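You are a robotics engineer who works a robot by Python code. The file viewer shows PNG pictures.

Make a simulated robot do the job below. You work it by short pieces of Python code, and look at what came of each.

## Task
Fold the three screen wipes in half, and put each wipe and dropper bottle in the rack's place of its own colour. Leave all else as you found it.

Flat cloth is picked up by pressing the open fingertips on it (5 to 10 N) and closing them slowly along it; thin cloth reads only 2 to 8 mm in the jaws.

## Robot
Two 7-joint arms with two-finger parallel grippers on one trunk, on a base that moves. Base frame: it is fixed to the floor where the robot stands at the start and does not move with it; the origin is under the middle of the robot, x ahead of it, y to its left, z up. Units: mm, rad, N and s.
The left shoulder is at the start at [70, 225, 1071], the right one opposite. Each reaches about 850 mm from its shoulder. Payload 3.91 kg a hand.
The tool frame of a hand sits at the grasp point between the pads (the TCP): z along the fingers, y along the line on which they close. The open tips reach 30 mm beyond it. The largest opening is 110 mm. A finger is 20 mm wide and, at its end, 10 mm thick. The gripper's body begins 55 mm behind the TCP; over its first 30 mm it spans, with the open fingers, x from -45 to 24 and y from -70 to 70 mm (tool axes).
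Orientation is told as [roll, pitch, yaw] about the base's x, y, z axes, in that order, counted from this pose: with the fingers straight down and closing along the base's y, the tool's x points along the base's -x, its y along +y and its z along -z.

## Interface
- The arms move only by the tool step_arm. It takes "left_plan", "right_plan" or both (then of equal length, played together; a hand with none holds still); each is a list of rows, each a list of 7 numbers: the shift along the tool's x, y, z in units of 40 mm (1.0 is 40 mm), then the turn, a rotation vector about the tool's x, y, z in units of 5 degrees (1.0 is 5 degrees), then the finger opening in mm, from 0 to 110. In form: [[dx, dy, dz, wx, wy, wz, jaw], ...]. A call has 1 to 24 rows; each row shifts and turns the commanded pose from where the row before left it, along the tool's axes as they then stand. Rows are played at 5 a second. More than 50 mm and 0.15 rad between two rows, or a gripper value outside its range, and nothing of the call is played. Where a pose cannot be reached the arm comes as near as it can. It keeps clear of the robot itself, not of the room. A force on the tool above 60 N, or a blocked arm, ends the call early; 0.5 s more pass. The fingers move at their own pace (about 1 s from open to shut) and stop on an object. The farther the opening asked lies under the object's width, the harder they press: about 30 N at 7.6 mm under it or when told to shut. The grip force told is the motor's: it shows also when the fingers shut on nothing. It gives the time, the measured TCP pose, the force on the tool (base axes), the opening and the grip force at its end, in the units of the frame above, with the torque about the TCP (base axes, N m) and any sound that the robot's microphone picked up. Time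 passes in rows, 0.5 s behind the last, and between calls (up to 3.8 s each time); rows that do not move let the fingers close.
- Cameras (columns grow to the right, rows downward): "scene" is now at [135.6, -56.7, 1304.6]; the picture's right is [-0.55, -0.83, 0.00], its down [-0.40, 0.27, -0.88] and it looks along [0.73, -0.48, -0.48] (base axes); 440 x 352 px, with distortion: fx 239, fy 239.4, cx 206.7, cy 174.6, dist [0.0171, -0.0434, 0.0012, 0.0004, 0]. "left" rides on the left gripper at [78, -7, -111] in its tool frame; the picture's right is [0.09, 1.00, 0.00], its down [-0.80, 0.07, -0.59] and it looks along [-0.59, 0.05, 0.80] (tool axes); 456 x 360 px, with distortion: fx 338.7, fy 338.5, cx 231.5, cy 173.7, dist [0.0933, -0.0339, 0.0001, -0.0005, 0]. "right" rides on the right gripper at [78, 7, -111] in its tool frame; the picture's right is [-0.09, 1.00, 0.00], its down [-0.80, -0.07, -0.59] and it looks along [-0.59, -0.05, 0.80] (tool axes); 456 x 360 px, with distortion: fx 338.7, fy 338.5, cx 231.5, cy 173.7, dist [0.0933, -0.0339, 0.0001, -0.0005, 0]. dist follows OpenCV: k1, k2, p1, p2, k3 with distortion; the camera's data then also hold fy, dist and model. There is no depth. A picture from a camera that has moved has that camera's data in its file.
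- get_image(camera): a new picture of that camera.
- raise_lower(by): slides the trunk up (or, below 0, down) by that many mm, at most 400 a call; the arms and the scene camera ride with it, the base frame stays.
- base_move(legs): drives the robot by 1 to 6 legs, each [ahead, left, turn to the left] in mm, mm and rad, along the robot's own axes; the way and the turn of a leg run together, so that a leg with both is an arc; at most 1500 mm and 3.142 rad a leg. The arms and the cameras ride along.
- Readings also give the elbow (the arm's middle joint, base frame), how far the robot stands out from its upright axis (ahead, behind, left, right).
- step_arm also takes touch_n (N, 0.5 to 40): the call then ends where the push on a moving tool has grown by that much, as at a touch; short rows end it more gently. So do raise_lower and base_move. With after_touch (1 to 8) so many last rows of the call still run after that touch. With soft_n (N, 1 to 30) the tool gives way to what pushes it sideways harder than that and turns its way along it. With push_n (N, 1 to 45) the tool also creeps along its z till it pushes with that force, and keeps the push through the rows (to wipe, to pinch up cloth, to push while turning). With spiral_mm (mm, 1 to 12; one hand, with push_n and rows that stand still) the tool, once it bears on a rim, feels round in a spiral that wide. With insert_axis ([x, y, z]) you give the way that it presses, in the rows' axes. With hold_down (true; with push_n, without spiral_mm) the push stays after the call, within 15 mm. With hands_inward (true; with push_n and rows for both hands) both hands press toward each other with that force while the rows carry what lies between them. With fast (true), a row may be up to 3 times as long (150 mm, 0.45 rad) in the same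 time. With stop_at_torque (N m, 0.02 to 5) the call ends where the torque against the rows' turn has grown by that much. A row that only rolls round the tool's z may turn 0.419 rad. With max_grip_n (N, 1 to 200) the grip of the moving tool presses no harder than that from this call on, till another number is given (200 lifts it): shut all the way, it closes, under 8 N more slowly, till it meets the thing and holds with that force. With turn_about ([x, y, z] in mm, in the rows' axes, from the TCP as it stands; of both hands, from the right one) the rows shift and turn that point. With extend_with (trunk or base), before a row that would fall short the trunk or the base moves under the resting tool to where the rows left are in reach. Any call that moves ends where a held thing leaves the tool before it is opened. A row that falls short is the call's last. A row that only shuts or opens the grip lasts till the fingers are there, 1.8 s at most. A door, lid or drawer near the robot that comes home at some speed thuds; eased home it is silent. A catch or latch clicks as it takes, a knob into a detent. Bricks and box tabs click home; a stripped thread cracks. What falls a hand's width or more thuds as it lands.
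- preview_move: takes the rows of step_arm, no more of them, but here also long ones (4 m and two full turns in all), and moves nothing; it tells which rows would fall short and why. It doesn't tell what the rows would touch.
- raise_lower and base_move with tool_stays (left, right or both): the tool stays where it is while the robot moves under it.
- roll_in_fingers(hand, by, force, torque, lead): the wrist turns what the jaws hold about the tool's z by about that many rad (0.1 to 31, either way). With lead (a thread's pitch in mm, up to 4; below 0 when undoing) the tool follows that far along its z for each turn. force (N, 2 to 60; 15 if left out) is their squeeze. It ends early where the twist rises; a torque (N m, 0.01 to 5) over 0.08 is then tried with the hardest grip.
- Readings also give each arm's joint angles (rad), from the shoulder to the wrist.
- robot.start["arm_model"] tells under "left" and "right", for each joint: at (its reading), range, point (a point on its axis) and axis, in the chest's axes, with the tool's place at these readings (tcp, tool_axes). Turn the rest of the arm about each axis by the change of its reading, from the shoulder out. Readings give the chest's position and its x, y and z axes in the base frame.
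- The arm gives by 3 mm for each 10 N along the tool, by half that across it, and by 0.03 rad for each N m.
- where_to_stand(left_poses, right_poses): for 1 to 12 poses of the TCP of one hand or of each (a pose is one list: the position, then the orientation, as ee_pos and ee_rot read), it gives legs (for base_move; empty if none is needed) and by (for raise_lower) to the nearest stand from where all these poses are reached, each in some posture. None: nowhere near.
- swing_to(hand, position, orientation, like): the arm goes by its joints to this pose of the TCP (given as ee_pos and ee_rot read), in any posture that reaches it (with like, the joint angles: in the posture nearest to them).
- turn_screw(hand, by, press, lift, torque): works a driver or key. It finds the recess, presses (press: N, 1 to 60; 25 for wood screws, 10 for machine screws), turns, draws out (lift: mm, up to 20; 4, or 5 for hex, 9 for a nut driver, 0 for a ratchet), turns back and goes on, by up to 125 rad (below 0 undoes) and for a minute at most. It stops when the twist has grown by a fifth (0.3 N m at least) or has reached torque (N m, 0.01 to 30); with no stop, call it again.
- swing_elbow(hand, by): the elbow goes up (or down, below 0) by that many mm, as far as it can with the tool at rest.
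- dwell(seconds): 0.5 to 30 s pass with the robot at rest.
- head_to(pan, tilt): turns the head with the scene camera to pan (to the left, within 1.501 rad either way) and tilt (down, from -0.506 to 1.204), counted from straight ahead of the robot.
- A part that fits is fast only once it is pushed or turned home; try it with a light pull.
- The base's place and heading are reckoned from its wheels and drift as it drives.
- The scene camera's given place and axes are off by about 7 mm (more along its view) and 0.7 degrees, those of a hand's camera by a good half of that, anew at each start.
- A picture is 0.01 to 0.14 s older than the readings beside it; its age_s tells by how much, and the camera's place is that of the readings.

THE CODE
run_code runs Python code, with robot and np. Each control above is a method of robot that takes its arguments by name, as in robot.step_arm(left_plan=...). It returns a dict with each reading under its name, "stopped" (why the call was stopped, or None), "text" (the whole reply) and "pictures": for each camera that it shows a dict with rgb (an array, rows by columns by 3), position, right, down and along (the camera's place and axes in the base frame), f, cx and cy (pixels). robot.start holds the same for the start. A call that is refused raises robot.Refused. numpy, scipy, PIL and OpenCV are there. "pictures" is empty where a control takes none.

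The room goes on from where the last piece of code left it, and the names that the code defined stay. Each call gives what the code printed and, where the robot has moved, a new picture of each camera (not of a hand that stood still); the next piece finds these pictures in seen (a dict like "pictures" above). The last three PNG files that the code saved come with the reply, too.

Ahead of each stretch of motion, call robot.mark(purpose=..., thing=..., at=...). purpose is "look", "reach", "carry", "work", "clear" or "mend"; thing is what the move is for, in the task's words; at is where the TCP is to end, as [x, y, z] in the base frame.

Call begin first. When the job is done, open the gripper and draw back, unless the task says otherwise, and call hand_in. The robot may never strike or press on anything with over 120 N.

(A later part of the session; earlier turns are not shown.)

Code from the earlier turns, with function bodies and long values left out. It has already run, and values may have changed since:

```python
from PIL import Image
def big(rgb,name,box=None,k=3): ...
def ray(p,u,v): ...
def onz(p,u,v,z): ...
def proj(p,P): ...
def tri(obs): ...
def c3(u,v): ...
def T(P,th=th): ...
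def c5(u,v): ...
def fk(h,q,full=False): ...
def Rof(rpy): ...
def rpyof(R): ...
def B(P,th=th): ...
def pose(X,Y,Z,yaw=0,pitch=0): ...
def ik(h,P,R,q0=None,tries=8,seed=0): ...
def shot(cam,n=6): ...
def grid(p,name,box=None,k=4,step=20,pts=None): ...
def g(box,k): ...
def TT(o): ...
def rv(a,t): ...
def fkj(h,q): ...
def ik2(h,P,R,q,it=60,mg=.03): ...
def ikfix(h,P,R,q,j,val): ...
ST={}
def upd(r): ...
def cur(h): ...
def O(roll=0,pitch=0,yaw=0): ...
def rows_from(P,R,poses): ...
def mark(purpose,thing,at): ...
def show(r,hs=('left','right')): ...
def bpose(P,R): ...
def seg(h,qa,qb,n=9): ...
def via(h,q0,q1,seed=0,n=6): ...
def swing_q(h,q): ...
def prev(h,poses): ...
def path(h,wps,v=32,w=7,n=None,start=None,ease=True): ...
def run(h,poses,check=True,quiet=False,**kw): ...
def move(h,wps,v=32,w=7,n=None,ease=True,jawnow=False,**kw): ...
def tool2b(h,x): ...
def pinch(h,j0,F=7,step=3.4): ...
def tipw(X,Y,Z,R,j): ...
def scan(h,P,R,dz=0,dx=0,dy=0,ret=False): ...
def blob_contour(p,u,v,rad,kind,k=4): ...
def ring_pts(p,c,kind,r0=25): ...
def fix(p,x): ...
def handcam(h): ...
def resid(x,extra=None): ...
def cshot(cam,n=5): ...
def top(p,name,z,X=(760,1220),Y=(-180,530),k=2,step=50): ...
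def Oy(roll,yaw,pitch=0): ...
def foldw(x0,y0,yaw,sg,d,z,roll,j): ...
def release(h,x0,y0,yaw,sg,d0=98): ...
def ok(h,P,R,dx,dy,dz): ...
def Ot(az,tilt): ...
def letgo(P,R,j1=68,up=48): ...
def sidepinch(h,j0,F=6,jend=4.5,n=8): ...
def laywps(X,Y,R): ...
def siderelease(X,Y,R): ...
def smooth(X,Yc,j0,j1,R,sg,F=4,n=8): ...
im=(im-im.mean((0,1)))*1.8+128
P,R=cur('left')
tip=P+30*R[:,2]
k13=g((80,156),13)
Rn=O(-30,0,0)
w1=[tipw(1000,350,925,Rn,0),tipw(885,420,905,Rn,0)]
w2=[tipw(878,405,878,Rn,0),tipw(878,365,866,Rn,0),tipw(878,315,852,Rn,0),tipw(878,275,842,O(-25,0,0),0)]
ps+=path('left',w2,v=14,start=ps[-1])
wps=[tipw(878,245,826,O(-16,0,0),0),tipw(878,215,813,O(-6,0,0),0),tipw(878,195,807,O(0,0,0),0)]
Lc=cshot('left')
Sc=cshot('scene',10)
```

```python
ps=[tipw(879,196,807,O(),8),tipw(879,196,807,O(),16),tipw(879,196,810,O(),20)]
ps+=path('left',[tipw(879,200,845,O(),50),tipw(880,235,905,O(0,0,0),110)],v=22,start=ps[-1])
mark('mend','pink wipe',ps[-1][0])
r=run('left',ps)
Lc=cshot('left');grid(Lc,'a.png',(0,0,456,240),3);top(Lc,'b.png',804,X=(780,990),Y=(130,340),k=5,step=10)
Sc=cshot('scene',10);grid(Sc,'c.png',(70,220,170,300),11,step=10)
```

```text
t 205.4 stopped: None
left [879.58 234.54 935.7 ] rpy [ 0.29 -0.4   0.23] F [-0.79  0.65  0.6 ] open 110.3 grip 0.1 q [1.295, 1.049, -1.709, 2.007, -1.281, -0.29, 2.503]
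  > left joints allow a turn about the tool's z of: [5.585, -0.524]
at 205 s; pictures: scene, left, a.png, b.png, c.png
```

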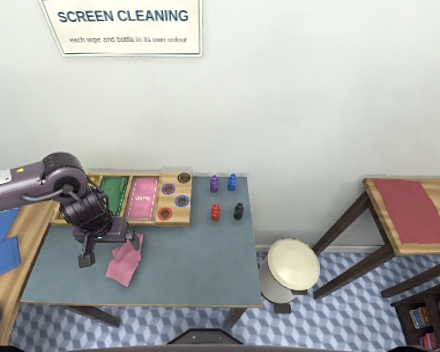

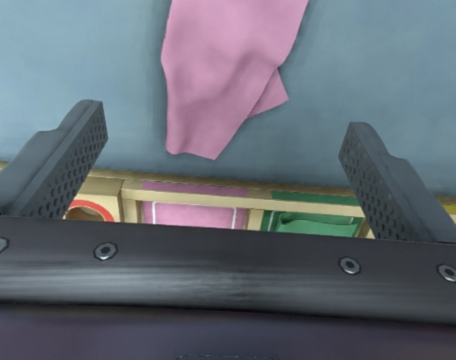

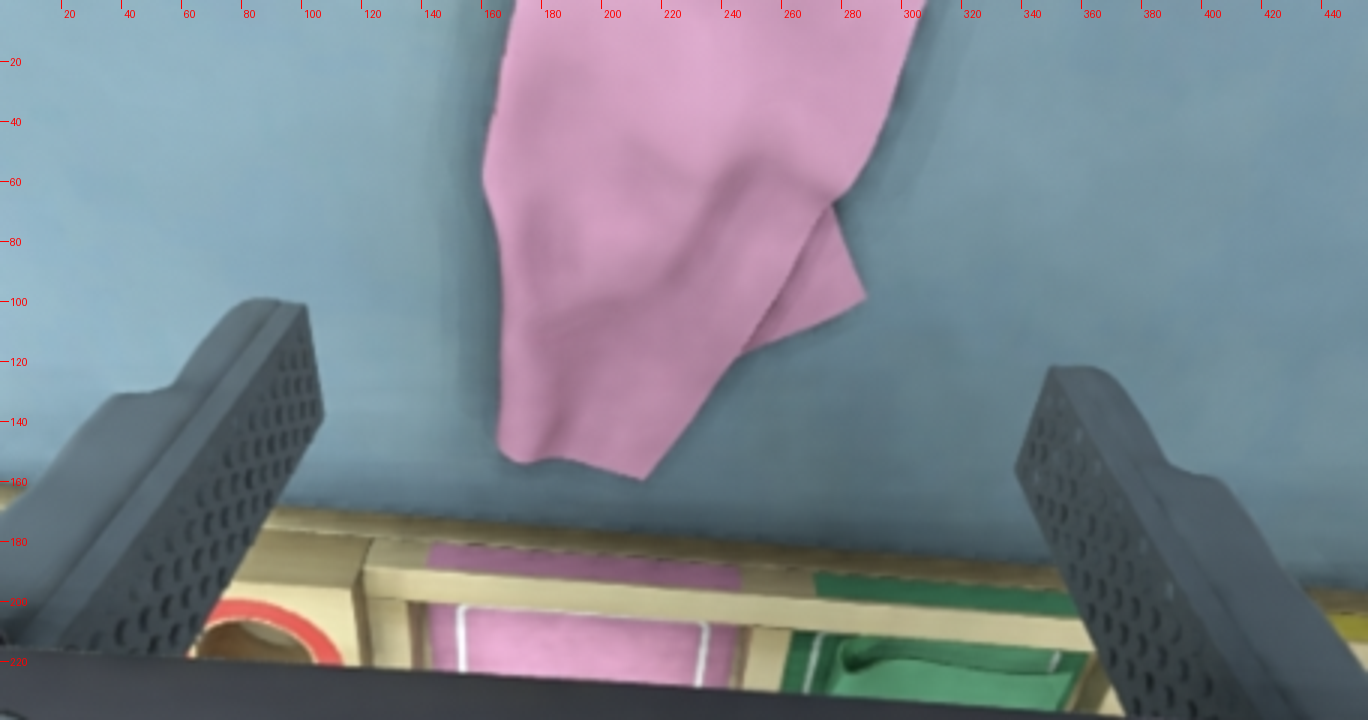

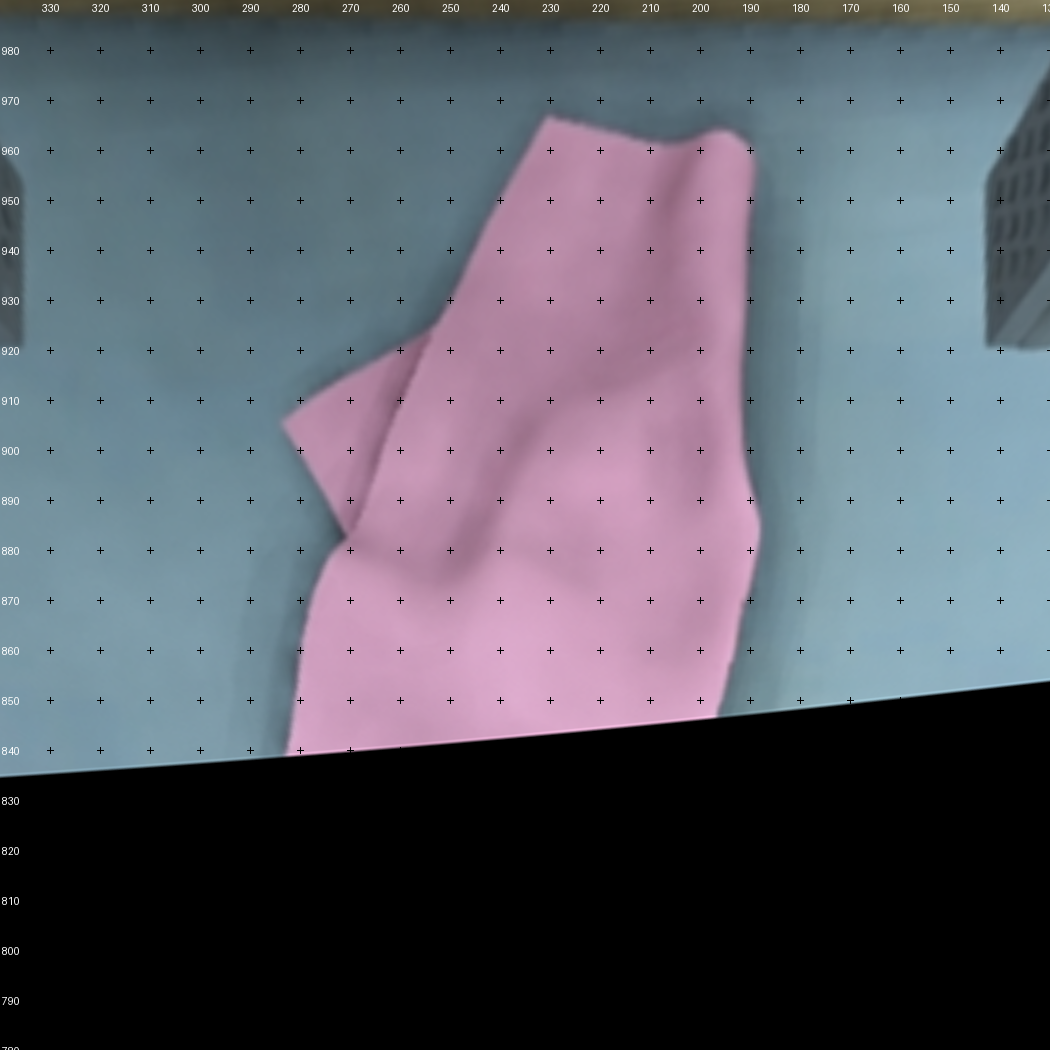

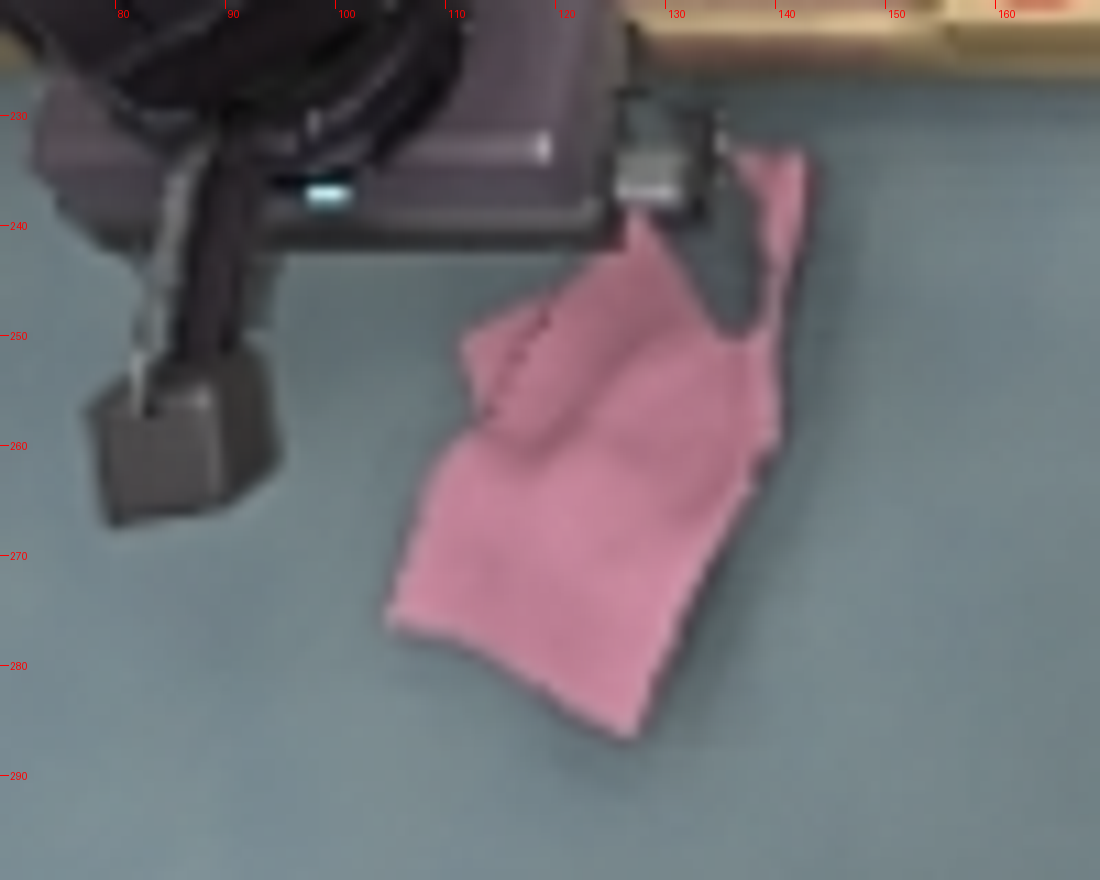

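```python
py=-22.6
U=[tipw(880,232,825,Oy(4,py),0),tipw(873,210,845,Oy(12,-19),0),tipw(870,180,850,Oy(22,-14),0),tipw(872,130,842,Oy(32,-7),0),tipw(875,70,830,Oy(38,-2),0),tipw(876,25,819,Oy(40,0),0)]
prev('left',[([885,245,846],Oy(0,py),30),([885,245,831],Oy(0,py),30)]+U+[tipw(876,-5,823,Oy(38,0),0),tipw(876,-26,845,Oy(28,0),0)])
top(Sc,'a.png',804,X=(780,990),Y=(130,340),k=5,step=10)
```

```text
left hand would fall short: row 6, 7, 8, 9, 10 (row 6: joint 5, 7 at its end (1 is at the shoulder); short by 18.0 mm and 0.07 rad; another posture of the arm reaches the last pose; with extend_with the robot looks for a place from which the rows are in reach)
at 205 s; pictures: scene, a.png
```

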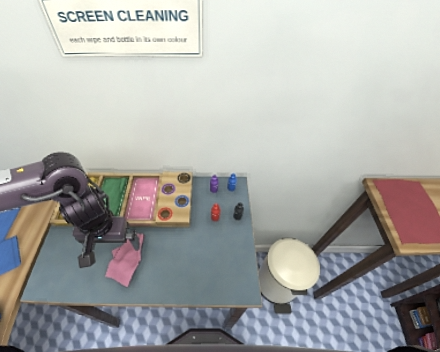

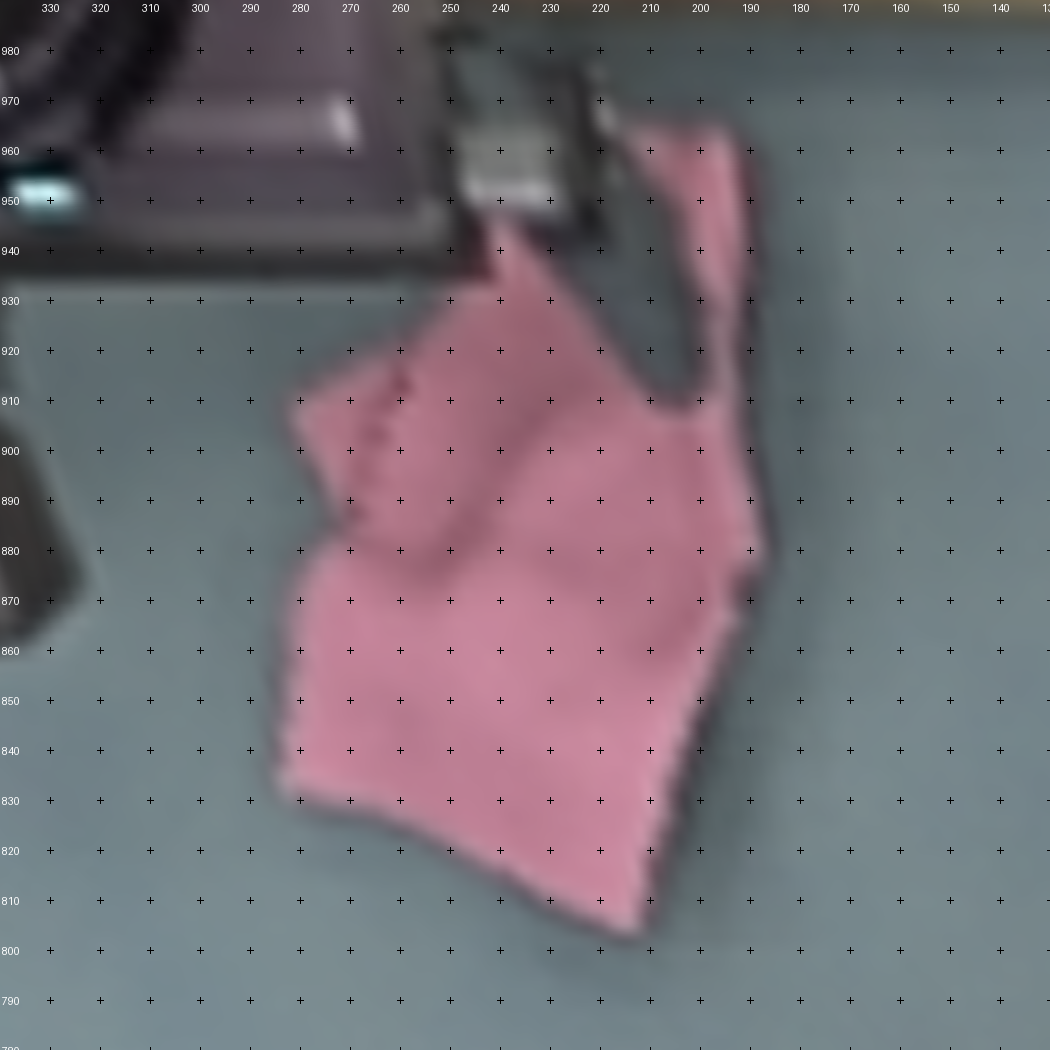

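```python
U=[tipw(880,232,826,Oy(0,py),0),tipw(873,210,847,Oy(0,-19),0),tipw(870,180,852,Oy(0,-14),0),tipw(872,130,846,Oy(0,-7),0),tipw(875,70,836,Oy(0,-2),0),tipw(876,10,830,Oy(0,0),0)]
prev('left',[([885,245,846],Oy(0,py),30),([885,245,831],Oy(0,py),30)]+U+[tipw(876,80,875,Oy(0,0),0),tipw(876,130,810,Oy(0,0),0)])
mark('mend','pink wipe',[886,244,850])
r=move('left',[([886,244,852],Oy(0,py),30)],v=22,w=5,jawnow=True)
Lc=cshot('left');grid(Lc,'a.png',(0,0,456,240),3);top(Lc,'b.png',805,X=(800,990),Y=(160,340),k=5,step=10)
```

```text
every row is in reach
t 207.2 stopped: None
left [886.28 242.31 852.1 ] rpy [ -0.23   0.11 -22.57] F [-0.54 -0.44 -1.1 ] open 77.9 grip 0.0 q [1.204, 0.969, -1.847, 1.803, -1.04, -0.325, 1.951]
  > left joints allow a turn about the tool's z of: [5.061, -1.047]
at 207 s; pictures: scene, left, a.png, b.png
```

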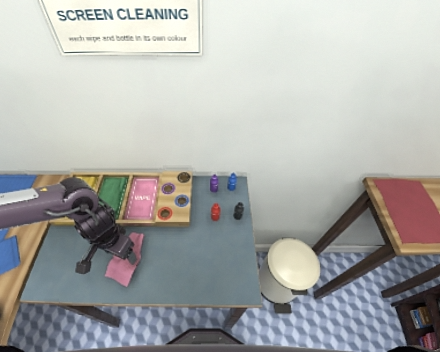

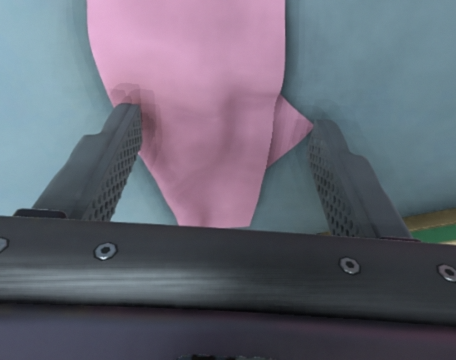

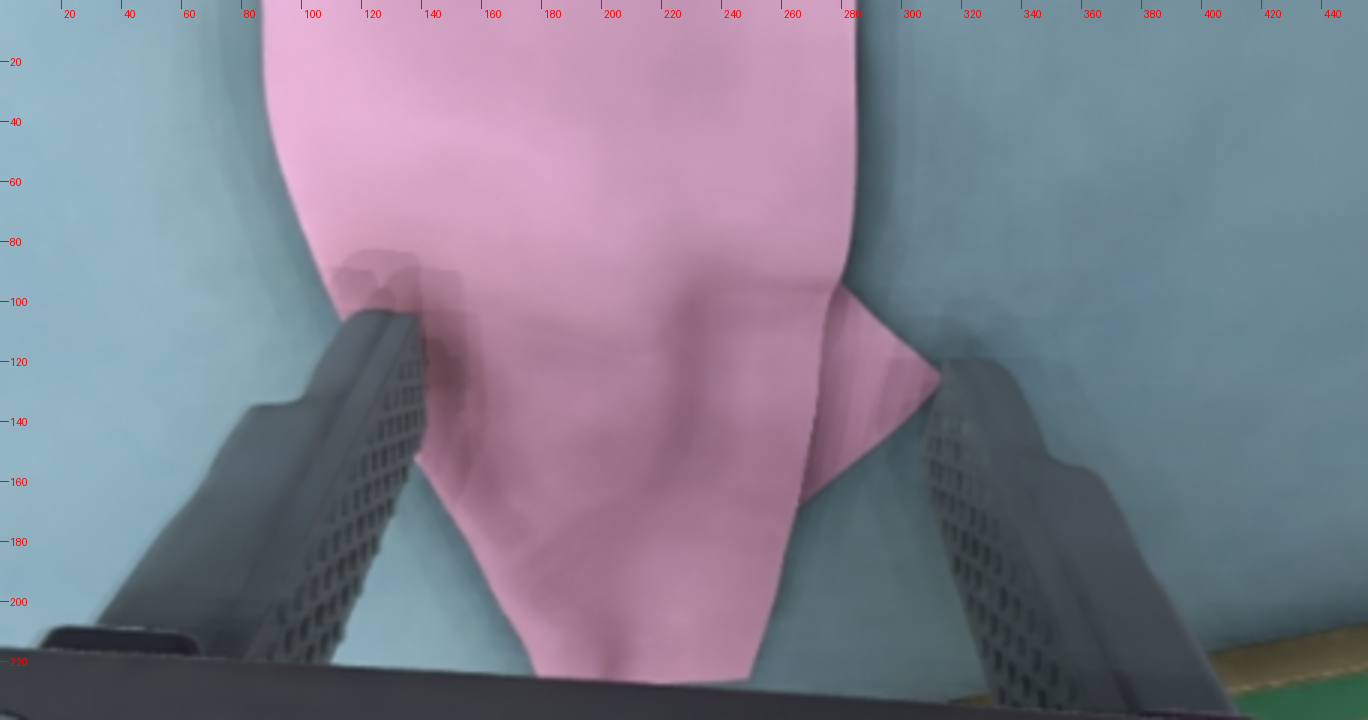

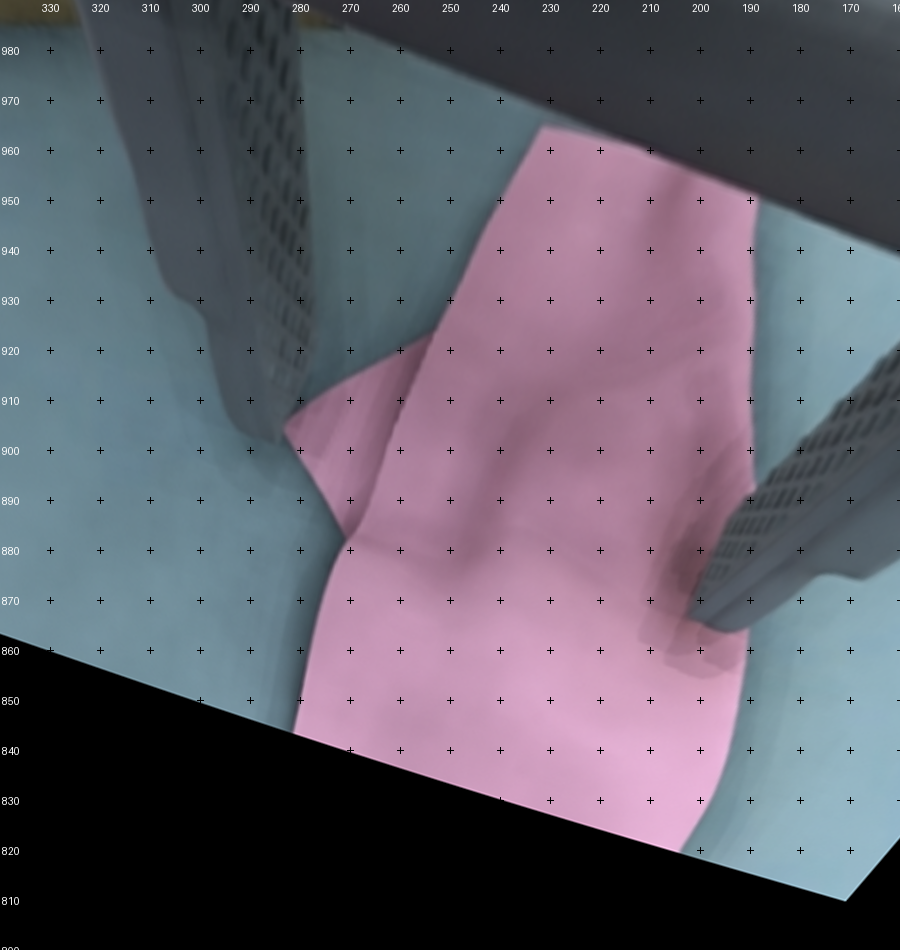

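```python
def pinch(h,j0,F=7,n=8,**kw):
    js=[j0]*2+list(np.linspace(j0,0,n+1))[1:]+[0,0]
    r=robot.step_arm(**{h+'_plan':[[0,0,0,0,0,0,float(j)] for j in js]},push_n=F,**kw);ST[h+'_jaw']=0;show(r,[h]);return r
mark('mend','pink wipe',[886,244.5,833])
r=run('left',[([886,244.5,852],Oy(0,py),30)]*2+[([886,244.5,z],Oy(0,py),30) for z in (848,843,838,833,828)],touch_n=4,max_grip_n=200)
r=pinch('left',30,F=7)
Lc=cshot('left');grid(Lc,'a.png',(0,0,456,240),3)
```

```text
t 209.4 stopped: stopped in row 7 (left hand): the force on the tool changed by as much as was asked; the commanded pose now lies on the row's line, as far along as the tool got
left [885.52 245.3  832.5 ] rpy [ -0.06  -0.23 -22.63] F [-0.18 -0.41  2.  ] open 29.6 grip 0.1 q [1.162, 0.948, -1.852, 1.752, -0.991, -0.339, 1.913]
  > left joints allow a turn about the tool's z of: [5.061, -1.222]
  > stopped in row 7 (left hand): the force on the tool changed by as much as was asked; the commanded pose now lies on the row's line, as far along as the tool got
t 214.0 stopped: None
left [886.05 245.6  831.6 ] rpy [  0.57  -0.06 -22.69] F [0.12 1.13 7.8 ] open 2.1 grip 29.8 q [1.161, 0.942, -1.85, 1.749, -0.998, -0.349, 1.918]
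  > left joints allow a turn about the tool's z of: [5.061, -1.222]
at 214 s; pictures: scene, left, a.png
```

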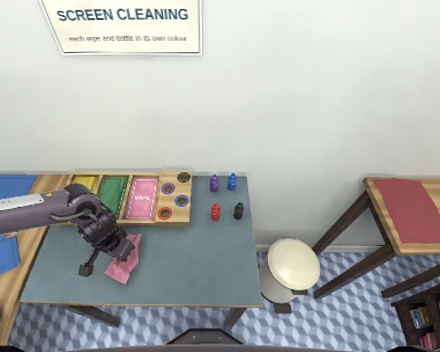

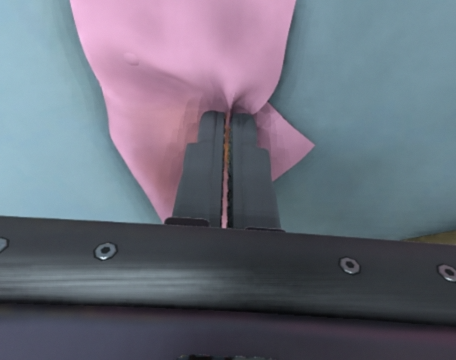

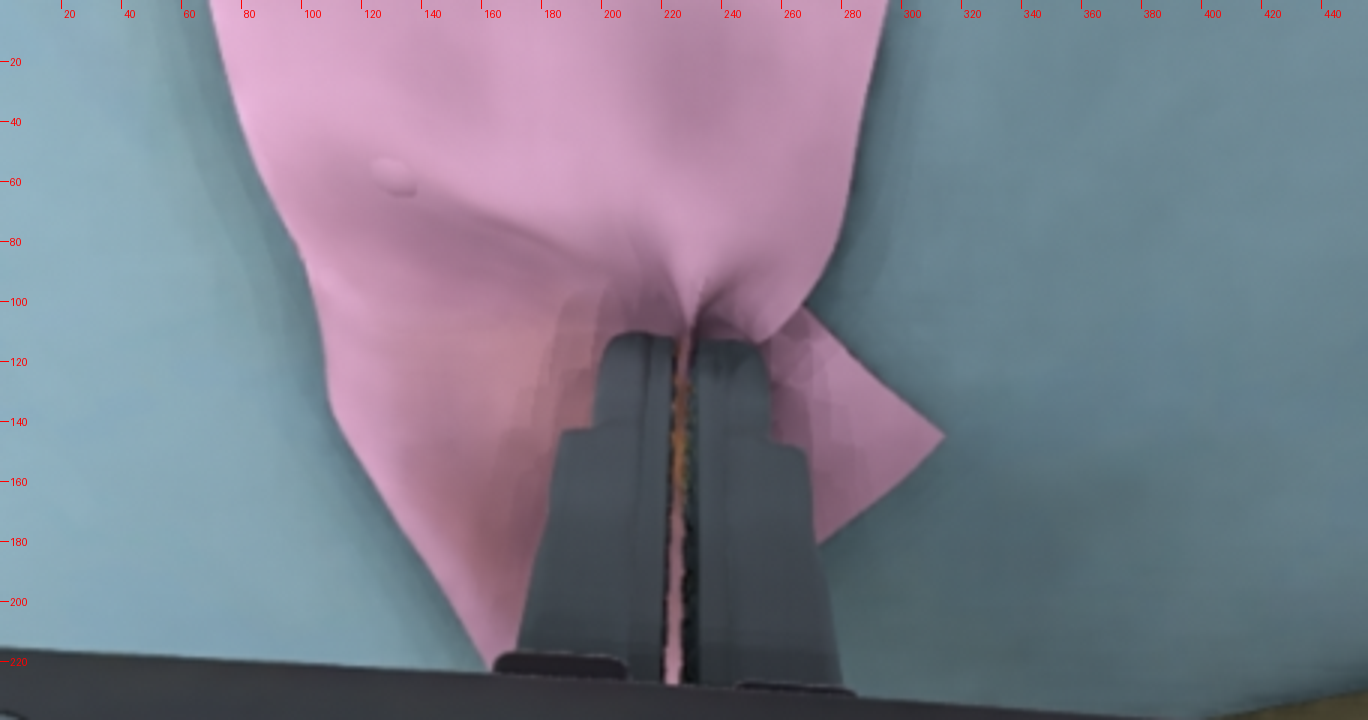

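```python
U=[tipw(881,233,828,Oy(0,py),0),tipw(874,210,850,Oy(0,-19),0),tipw(872,175,856,Oy(0,-13),0),tipw(874,125,850,Oy(0,-6),0),tipw(876,85,842,Oy(0,-2),0)]
mark('mend','pink wipe',U[-1][0])
r=move('left',U,v=12,w=4)
Lc=cshot('left');grid(Lc,'a.png',(0,0,456,240),3)
Sc=cshot('scene',10);grid(Sc,'c.png',(90,220,200,300),10,step=10)
```

```text
t 219.0 stopped: None
left [874.8   85.61 871.6 ] rpy [-0.11  0.46 -1.83] F [ 0.08  0.06 -0.7 ] open 2.1 grip 29.5 q [1.145, 0.55, -1.716, 1.761, -1.267, -0.417, 2.712]
  > left joints allow a turn about the tool's z of: [6.109, -0.349]
at 219 s; pictures: scene, left, a.png, c.png
```

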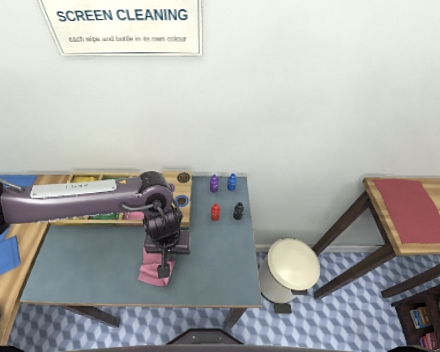

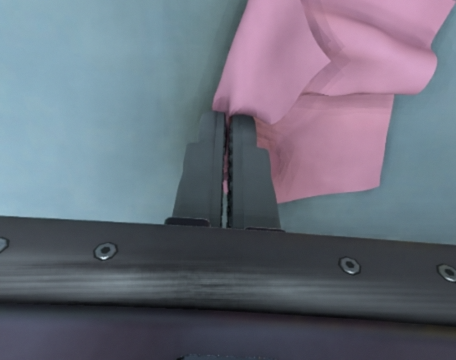

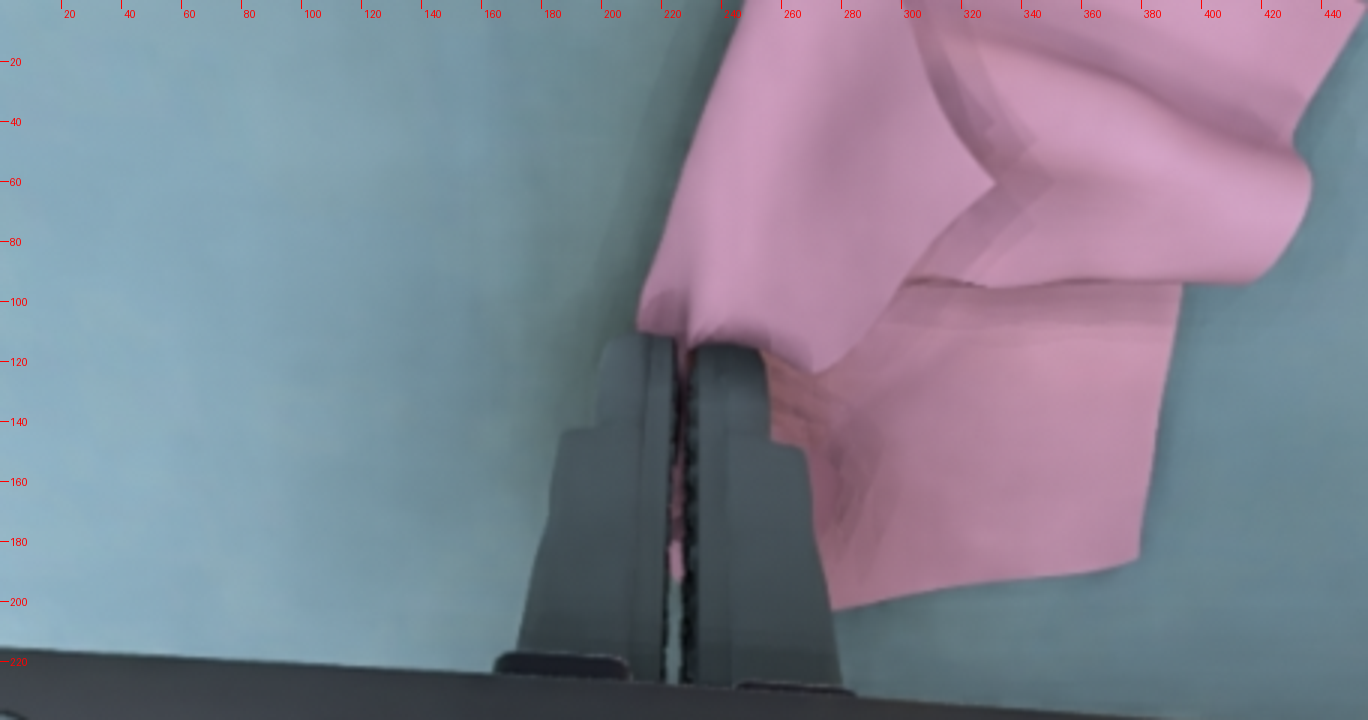

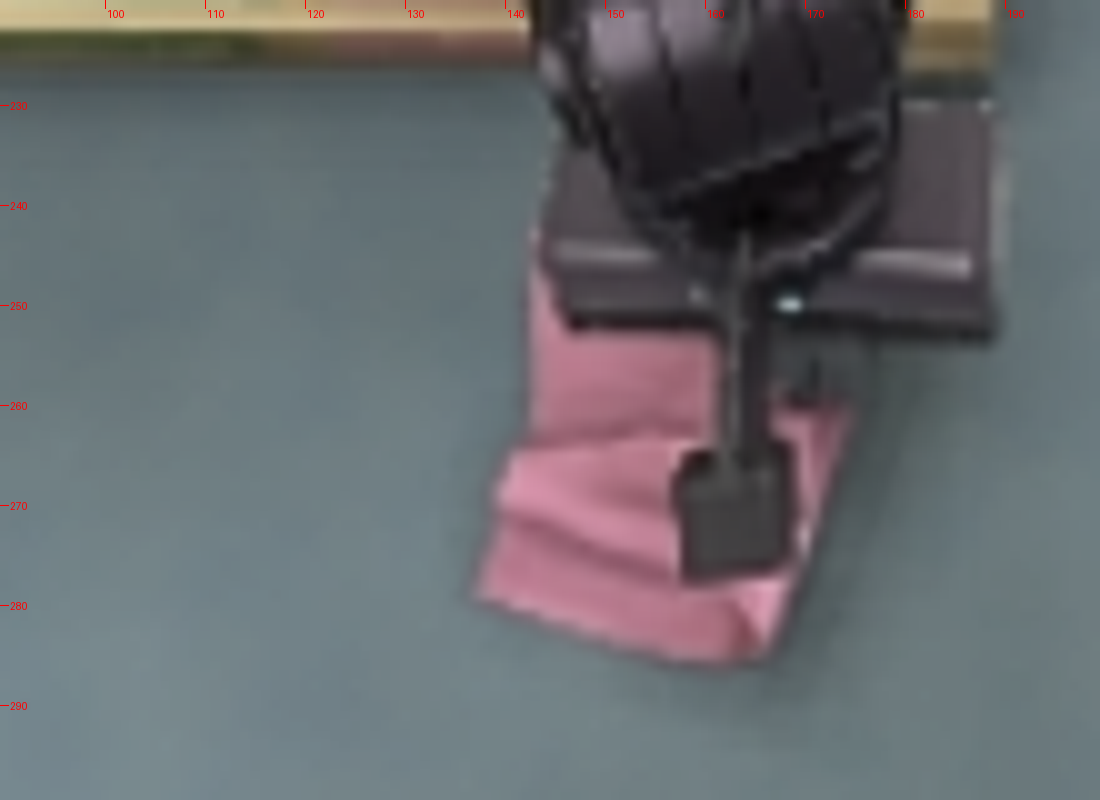

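```python
ps=path('left',[tipw(877,62,826,O(6,0,-1),0),tipw(877,45,813,O(12,0,-1),0)],v=10,w=4)
ps+=[tipw(877,45,813,O(12,0,-1),10),tipw(877,45,814,O(12,0,-1),18),tipw(877,44,815,O(12,0,-1),24)]
ps+=path('left',[tipw(877,12,817,O(10,0,-1),24),tipw(877,-2,845,O(4,0,-1),30)],v=11,w=4,start=ps[-1])
ps+=path('left',[tipw(875,50,890,O(0,0,-3),80),tipw(868,115,915,O(0,0,-8),110)],v=28,start=ps[-1])
mark('mend','pink wipe',ps[-1][0])
r=run('left',ps)
Lc=cshot('left');grid(Lc,'a.png',(0,0,456,240),3);top(Lc,'b.png',804,X=(780,990),Y=(-10,230),k=4,step=10)
Sc=cshot('scene',10);top(Sc,'c.png',804,X=(780,990),Y=(-10,230),k=4,step=10)
```

```text
t 225.8 stopped: None
left [870.09 113.75 944.1 ] rpy [-0.4  -0.17 -8.14] F [ 0.03  0.28 -1.2 ] open 109.9 grip 0.0 q [1.395, 0.675, -1.801, 2.004, -1.307, -0.267, 2.737]
  > left joints allow a turn about the tool's z of: [5.934, -0.175]
at 226 s; pictures: scene, left, a.png, b.png, c.png
```

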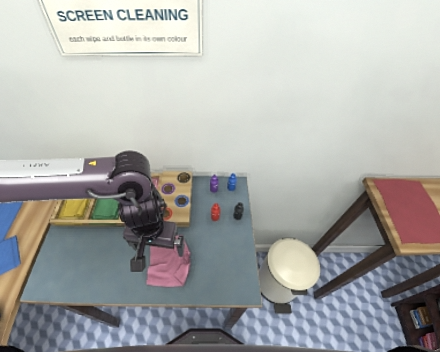

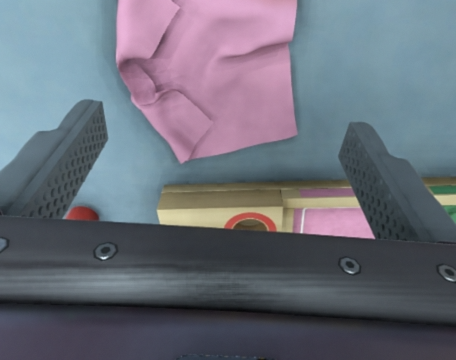

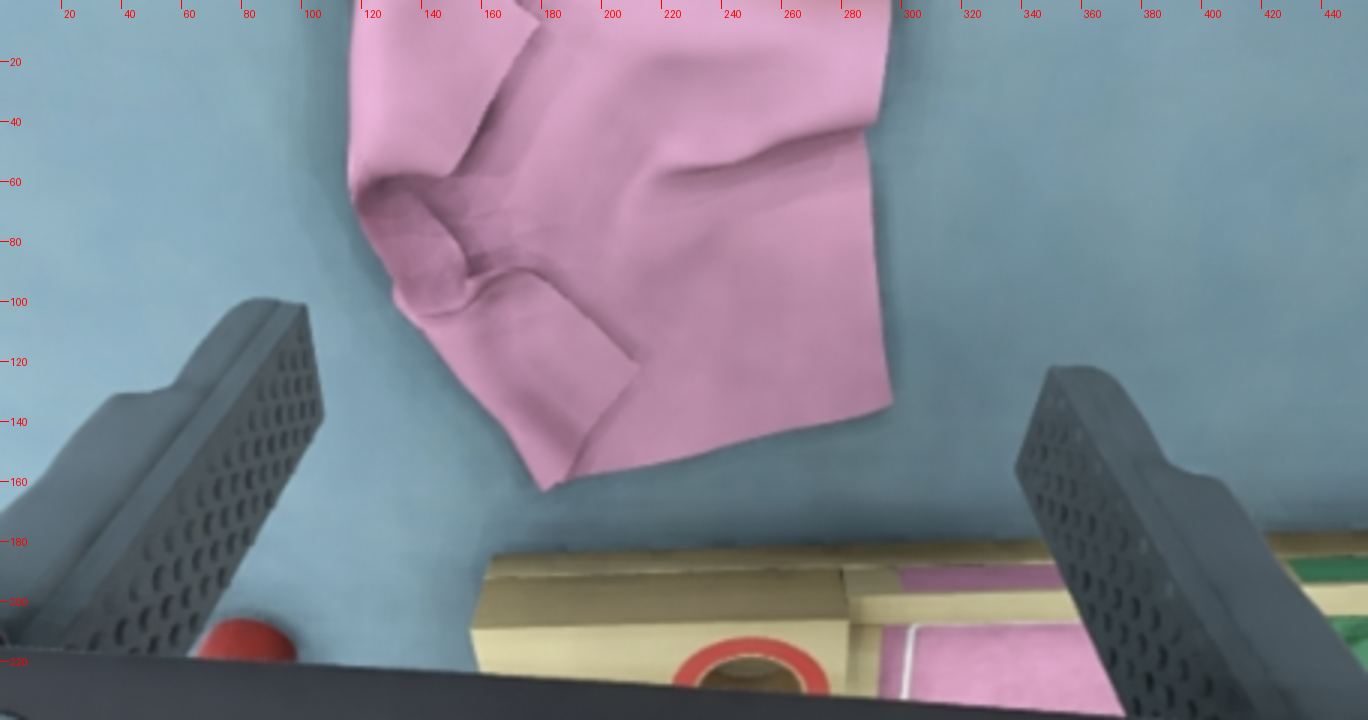

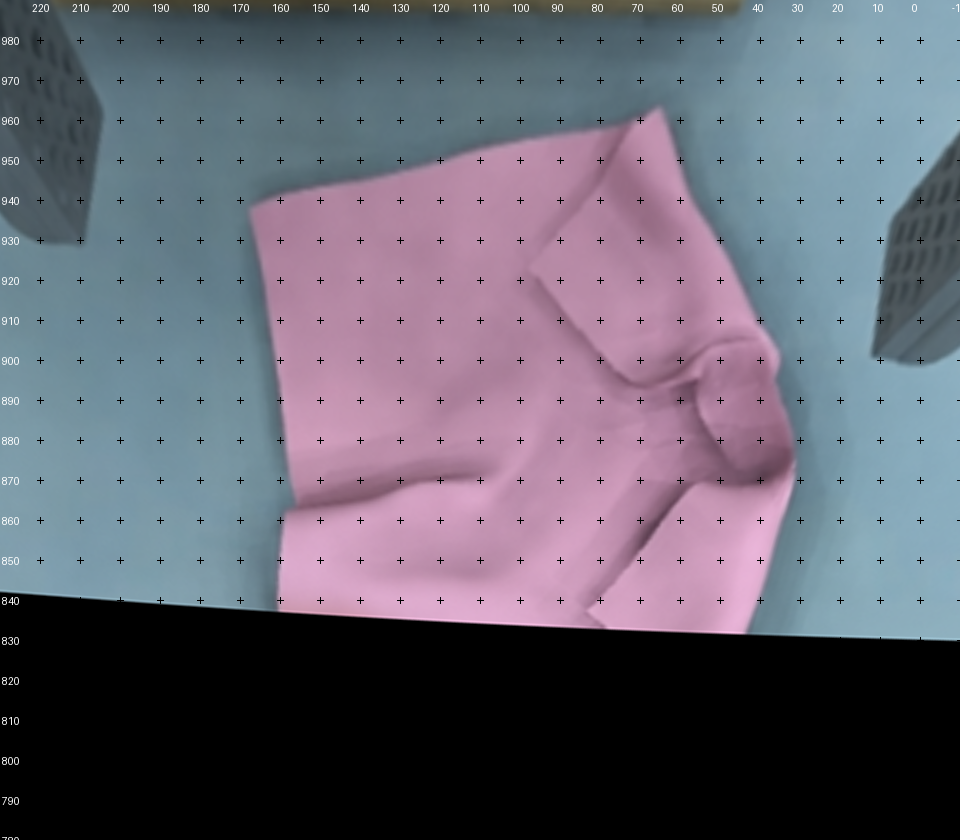

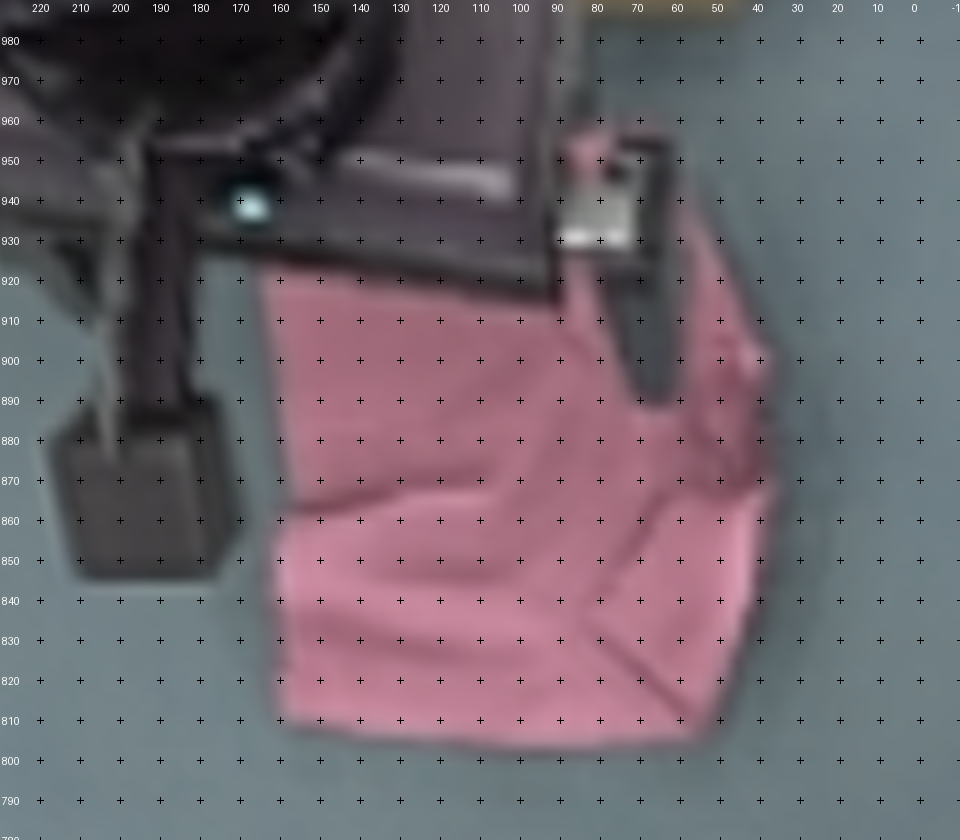

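```python
Rq=O(0,0,-80.5)
prev('left',[([880,88,860],Rq,76),([880,88,832],Rq,76),([884,24,832],Rq,110),([884,0,860],Rq,110),([865,138,880],O(0,0,-88),60),([865,138,831],O(0,0,-88),60)])
mark('mend','pink wipe',[879.5,88,852])
r=move('left',[([878,92,880],O(0,0,-65),76),([879.5,88,856],Rq,76)],v=25,w=8)
Lc=cshot('left');grid(Lc,'a.png',(0,0,456,240),3);top(Lc,'b.png',804,X=(780,990),Y=(-10,230),k=4,step=10)
```

```text
every row is in reach
t 228.8 stopped: None
left [875.45  88.46 856.3 ] rpy [  0.06   0.17 -80.5 ] F [-0.49  0.12  0.7 ] open 75.9 grip 0.1 q [1.389, 0.461, -2.066, 1.772, -1.033, -0.272, 1.445]
  > left joints allow a turn about the tool's z of: [4.712, -1.745]
at 229 s; pictures: scene, left, a.png, b.png
```

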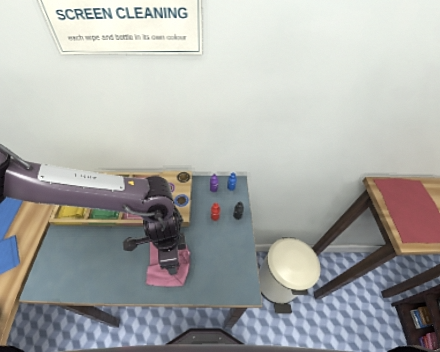

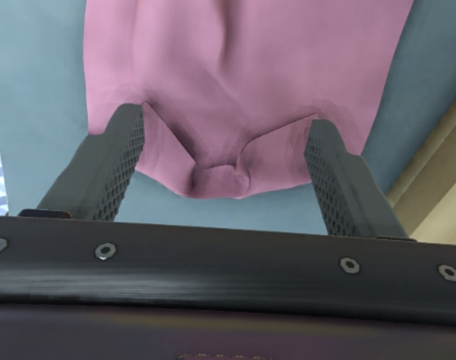

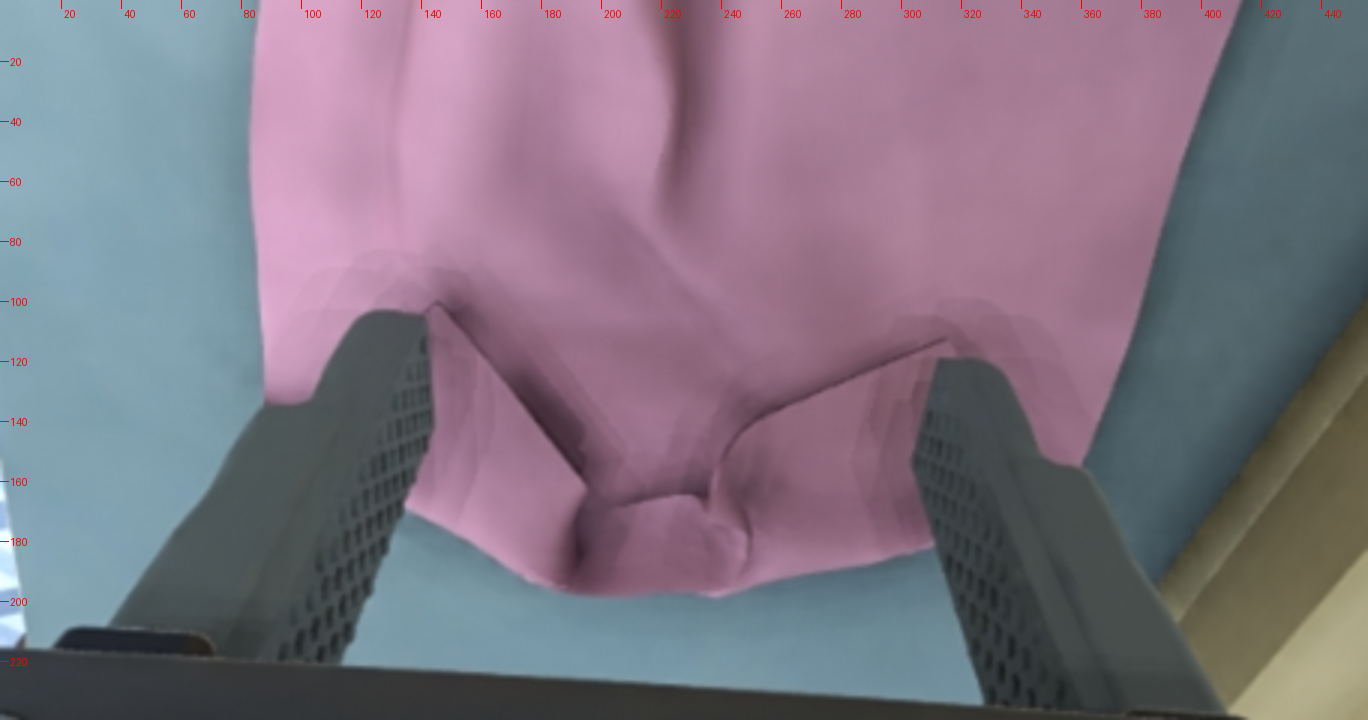

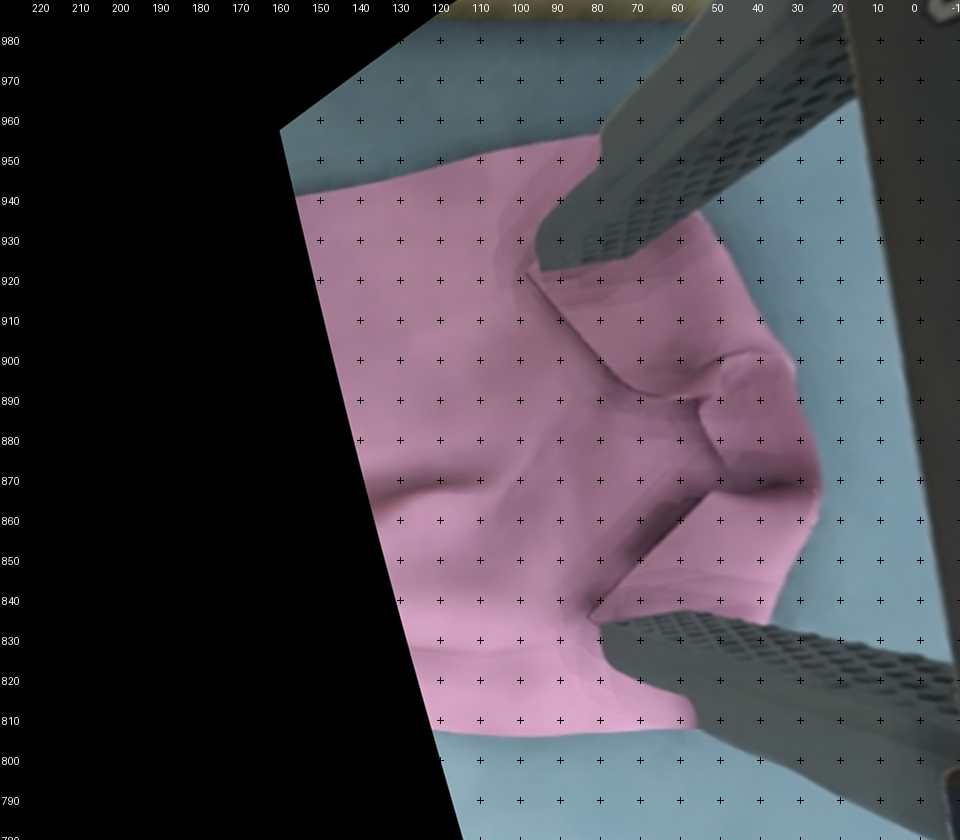

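```python
mark('mend','pink wipe',[879,86,832])
r=move('left',[([879,86,845],Rq,76),([879,86,826],Rq,76)],v=6,touch_n=4,ease=False)
P,R=cur('left');z=P[2]
ps=[(P,R,76)]+[(P+np.array([4,-62,0])*t,R,76+34*t) for t in np.linspace(0,1,11)[1:]]
mark('mend','pink wipe',ps[-1][0])
r=run('left',ps,push_n=6)
Lc=cshot('left');grid(Lc,'a.png',(0,0,456,240),3)
```

```text
t 230.7 stopped: stopped in row 6 (left hand): the force on the tool changed by as much as was asked; the commanded pose now lies on the row's line, as far along as the tool got
left [880.26  86.83 832.6 ] rpy [ -0.06   0.17 -80.5 ] F [-0.97 -0.4   1.8 ] open 75.9 grip 0.2 q [1.337, 0.431, -2.077, 1.689, -0.991, -0.281, 1.4]
  > left joints allow a turn about the tool's z of: [4.712, -1.745]
  > stopped in row 6 (left hand): the force on the tool changed by as much as was asked; the commanded pose now lies on the row's line, as far along as the tool got
t 233.3 stopped: None
left [887.88  26.76 833.6 ] rpy [ -0.06   0.17 -80.39] F [-0.73  3.27  5.7 ] open 110.2 grip 0.0 q [1.293, 0.257, -2.016, 1.562, -1.054, -0.264, 1.466]
  > left joints allow a turn about the tool's z of: [4.712, -1.745]
at 233 s; pictures: scene, left, a.png
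```

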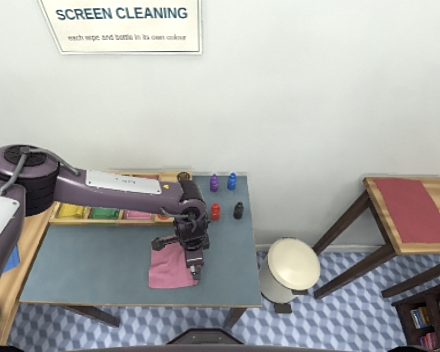

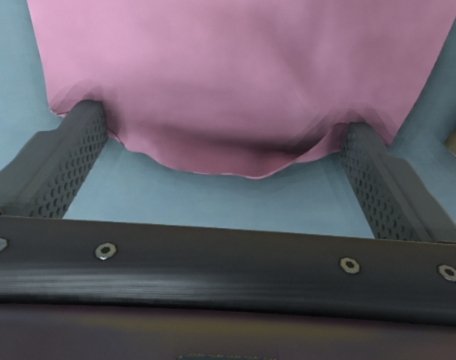

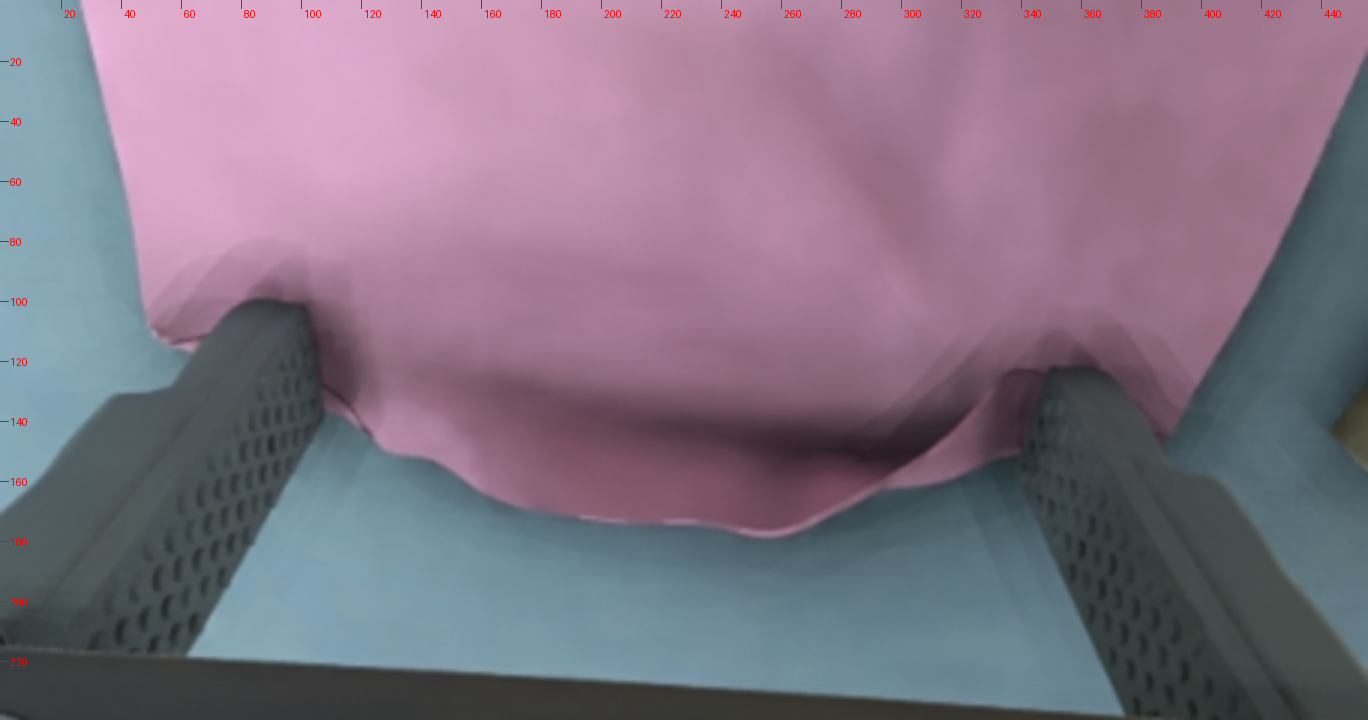

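```python
ps=path('left',[([888,20,837],Rq,110),([888,4,846],Rq,110),([884,20,880],Rq,110),([872,115,900],O(0,0,-86),70)],v=18)
mark('mend','pink wipe',ps[-1][0])
r=run('left',ps)
Lc=cshot('left');grid(Lc,'a.png',(0,0,456,240),3);top(Lc,'b.png',804,X=(770,990),Y=(-30,210),k=4,step=10)
Sc=cshot('scene',10);top(Sc,'c.png',804,X=(770,990),Y=(-30,210),k=4,step=10)
```

```text
t 236.2 stopped: None
left [870.24 112.45 897.  ] rpy [ -0.06  -0.06 -86.06] F [-0.59 -0.22 -0.3 ] open 70.4 grip 0.0 q [1.442, 0.599, -2.002, 1.923, -1.124, -0.269, 1.358]
  > left joints allow a turn about the tool's z of: [4.538, -1.745]
at 236 s; pictures: scene, left, a.png, b.png, c.png
```

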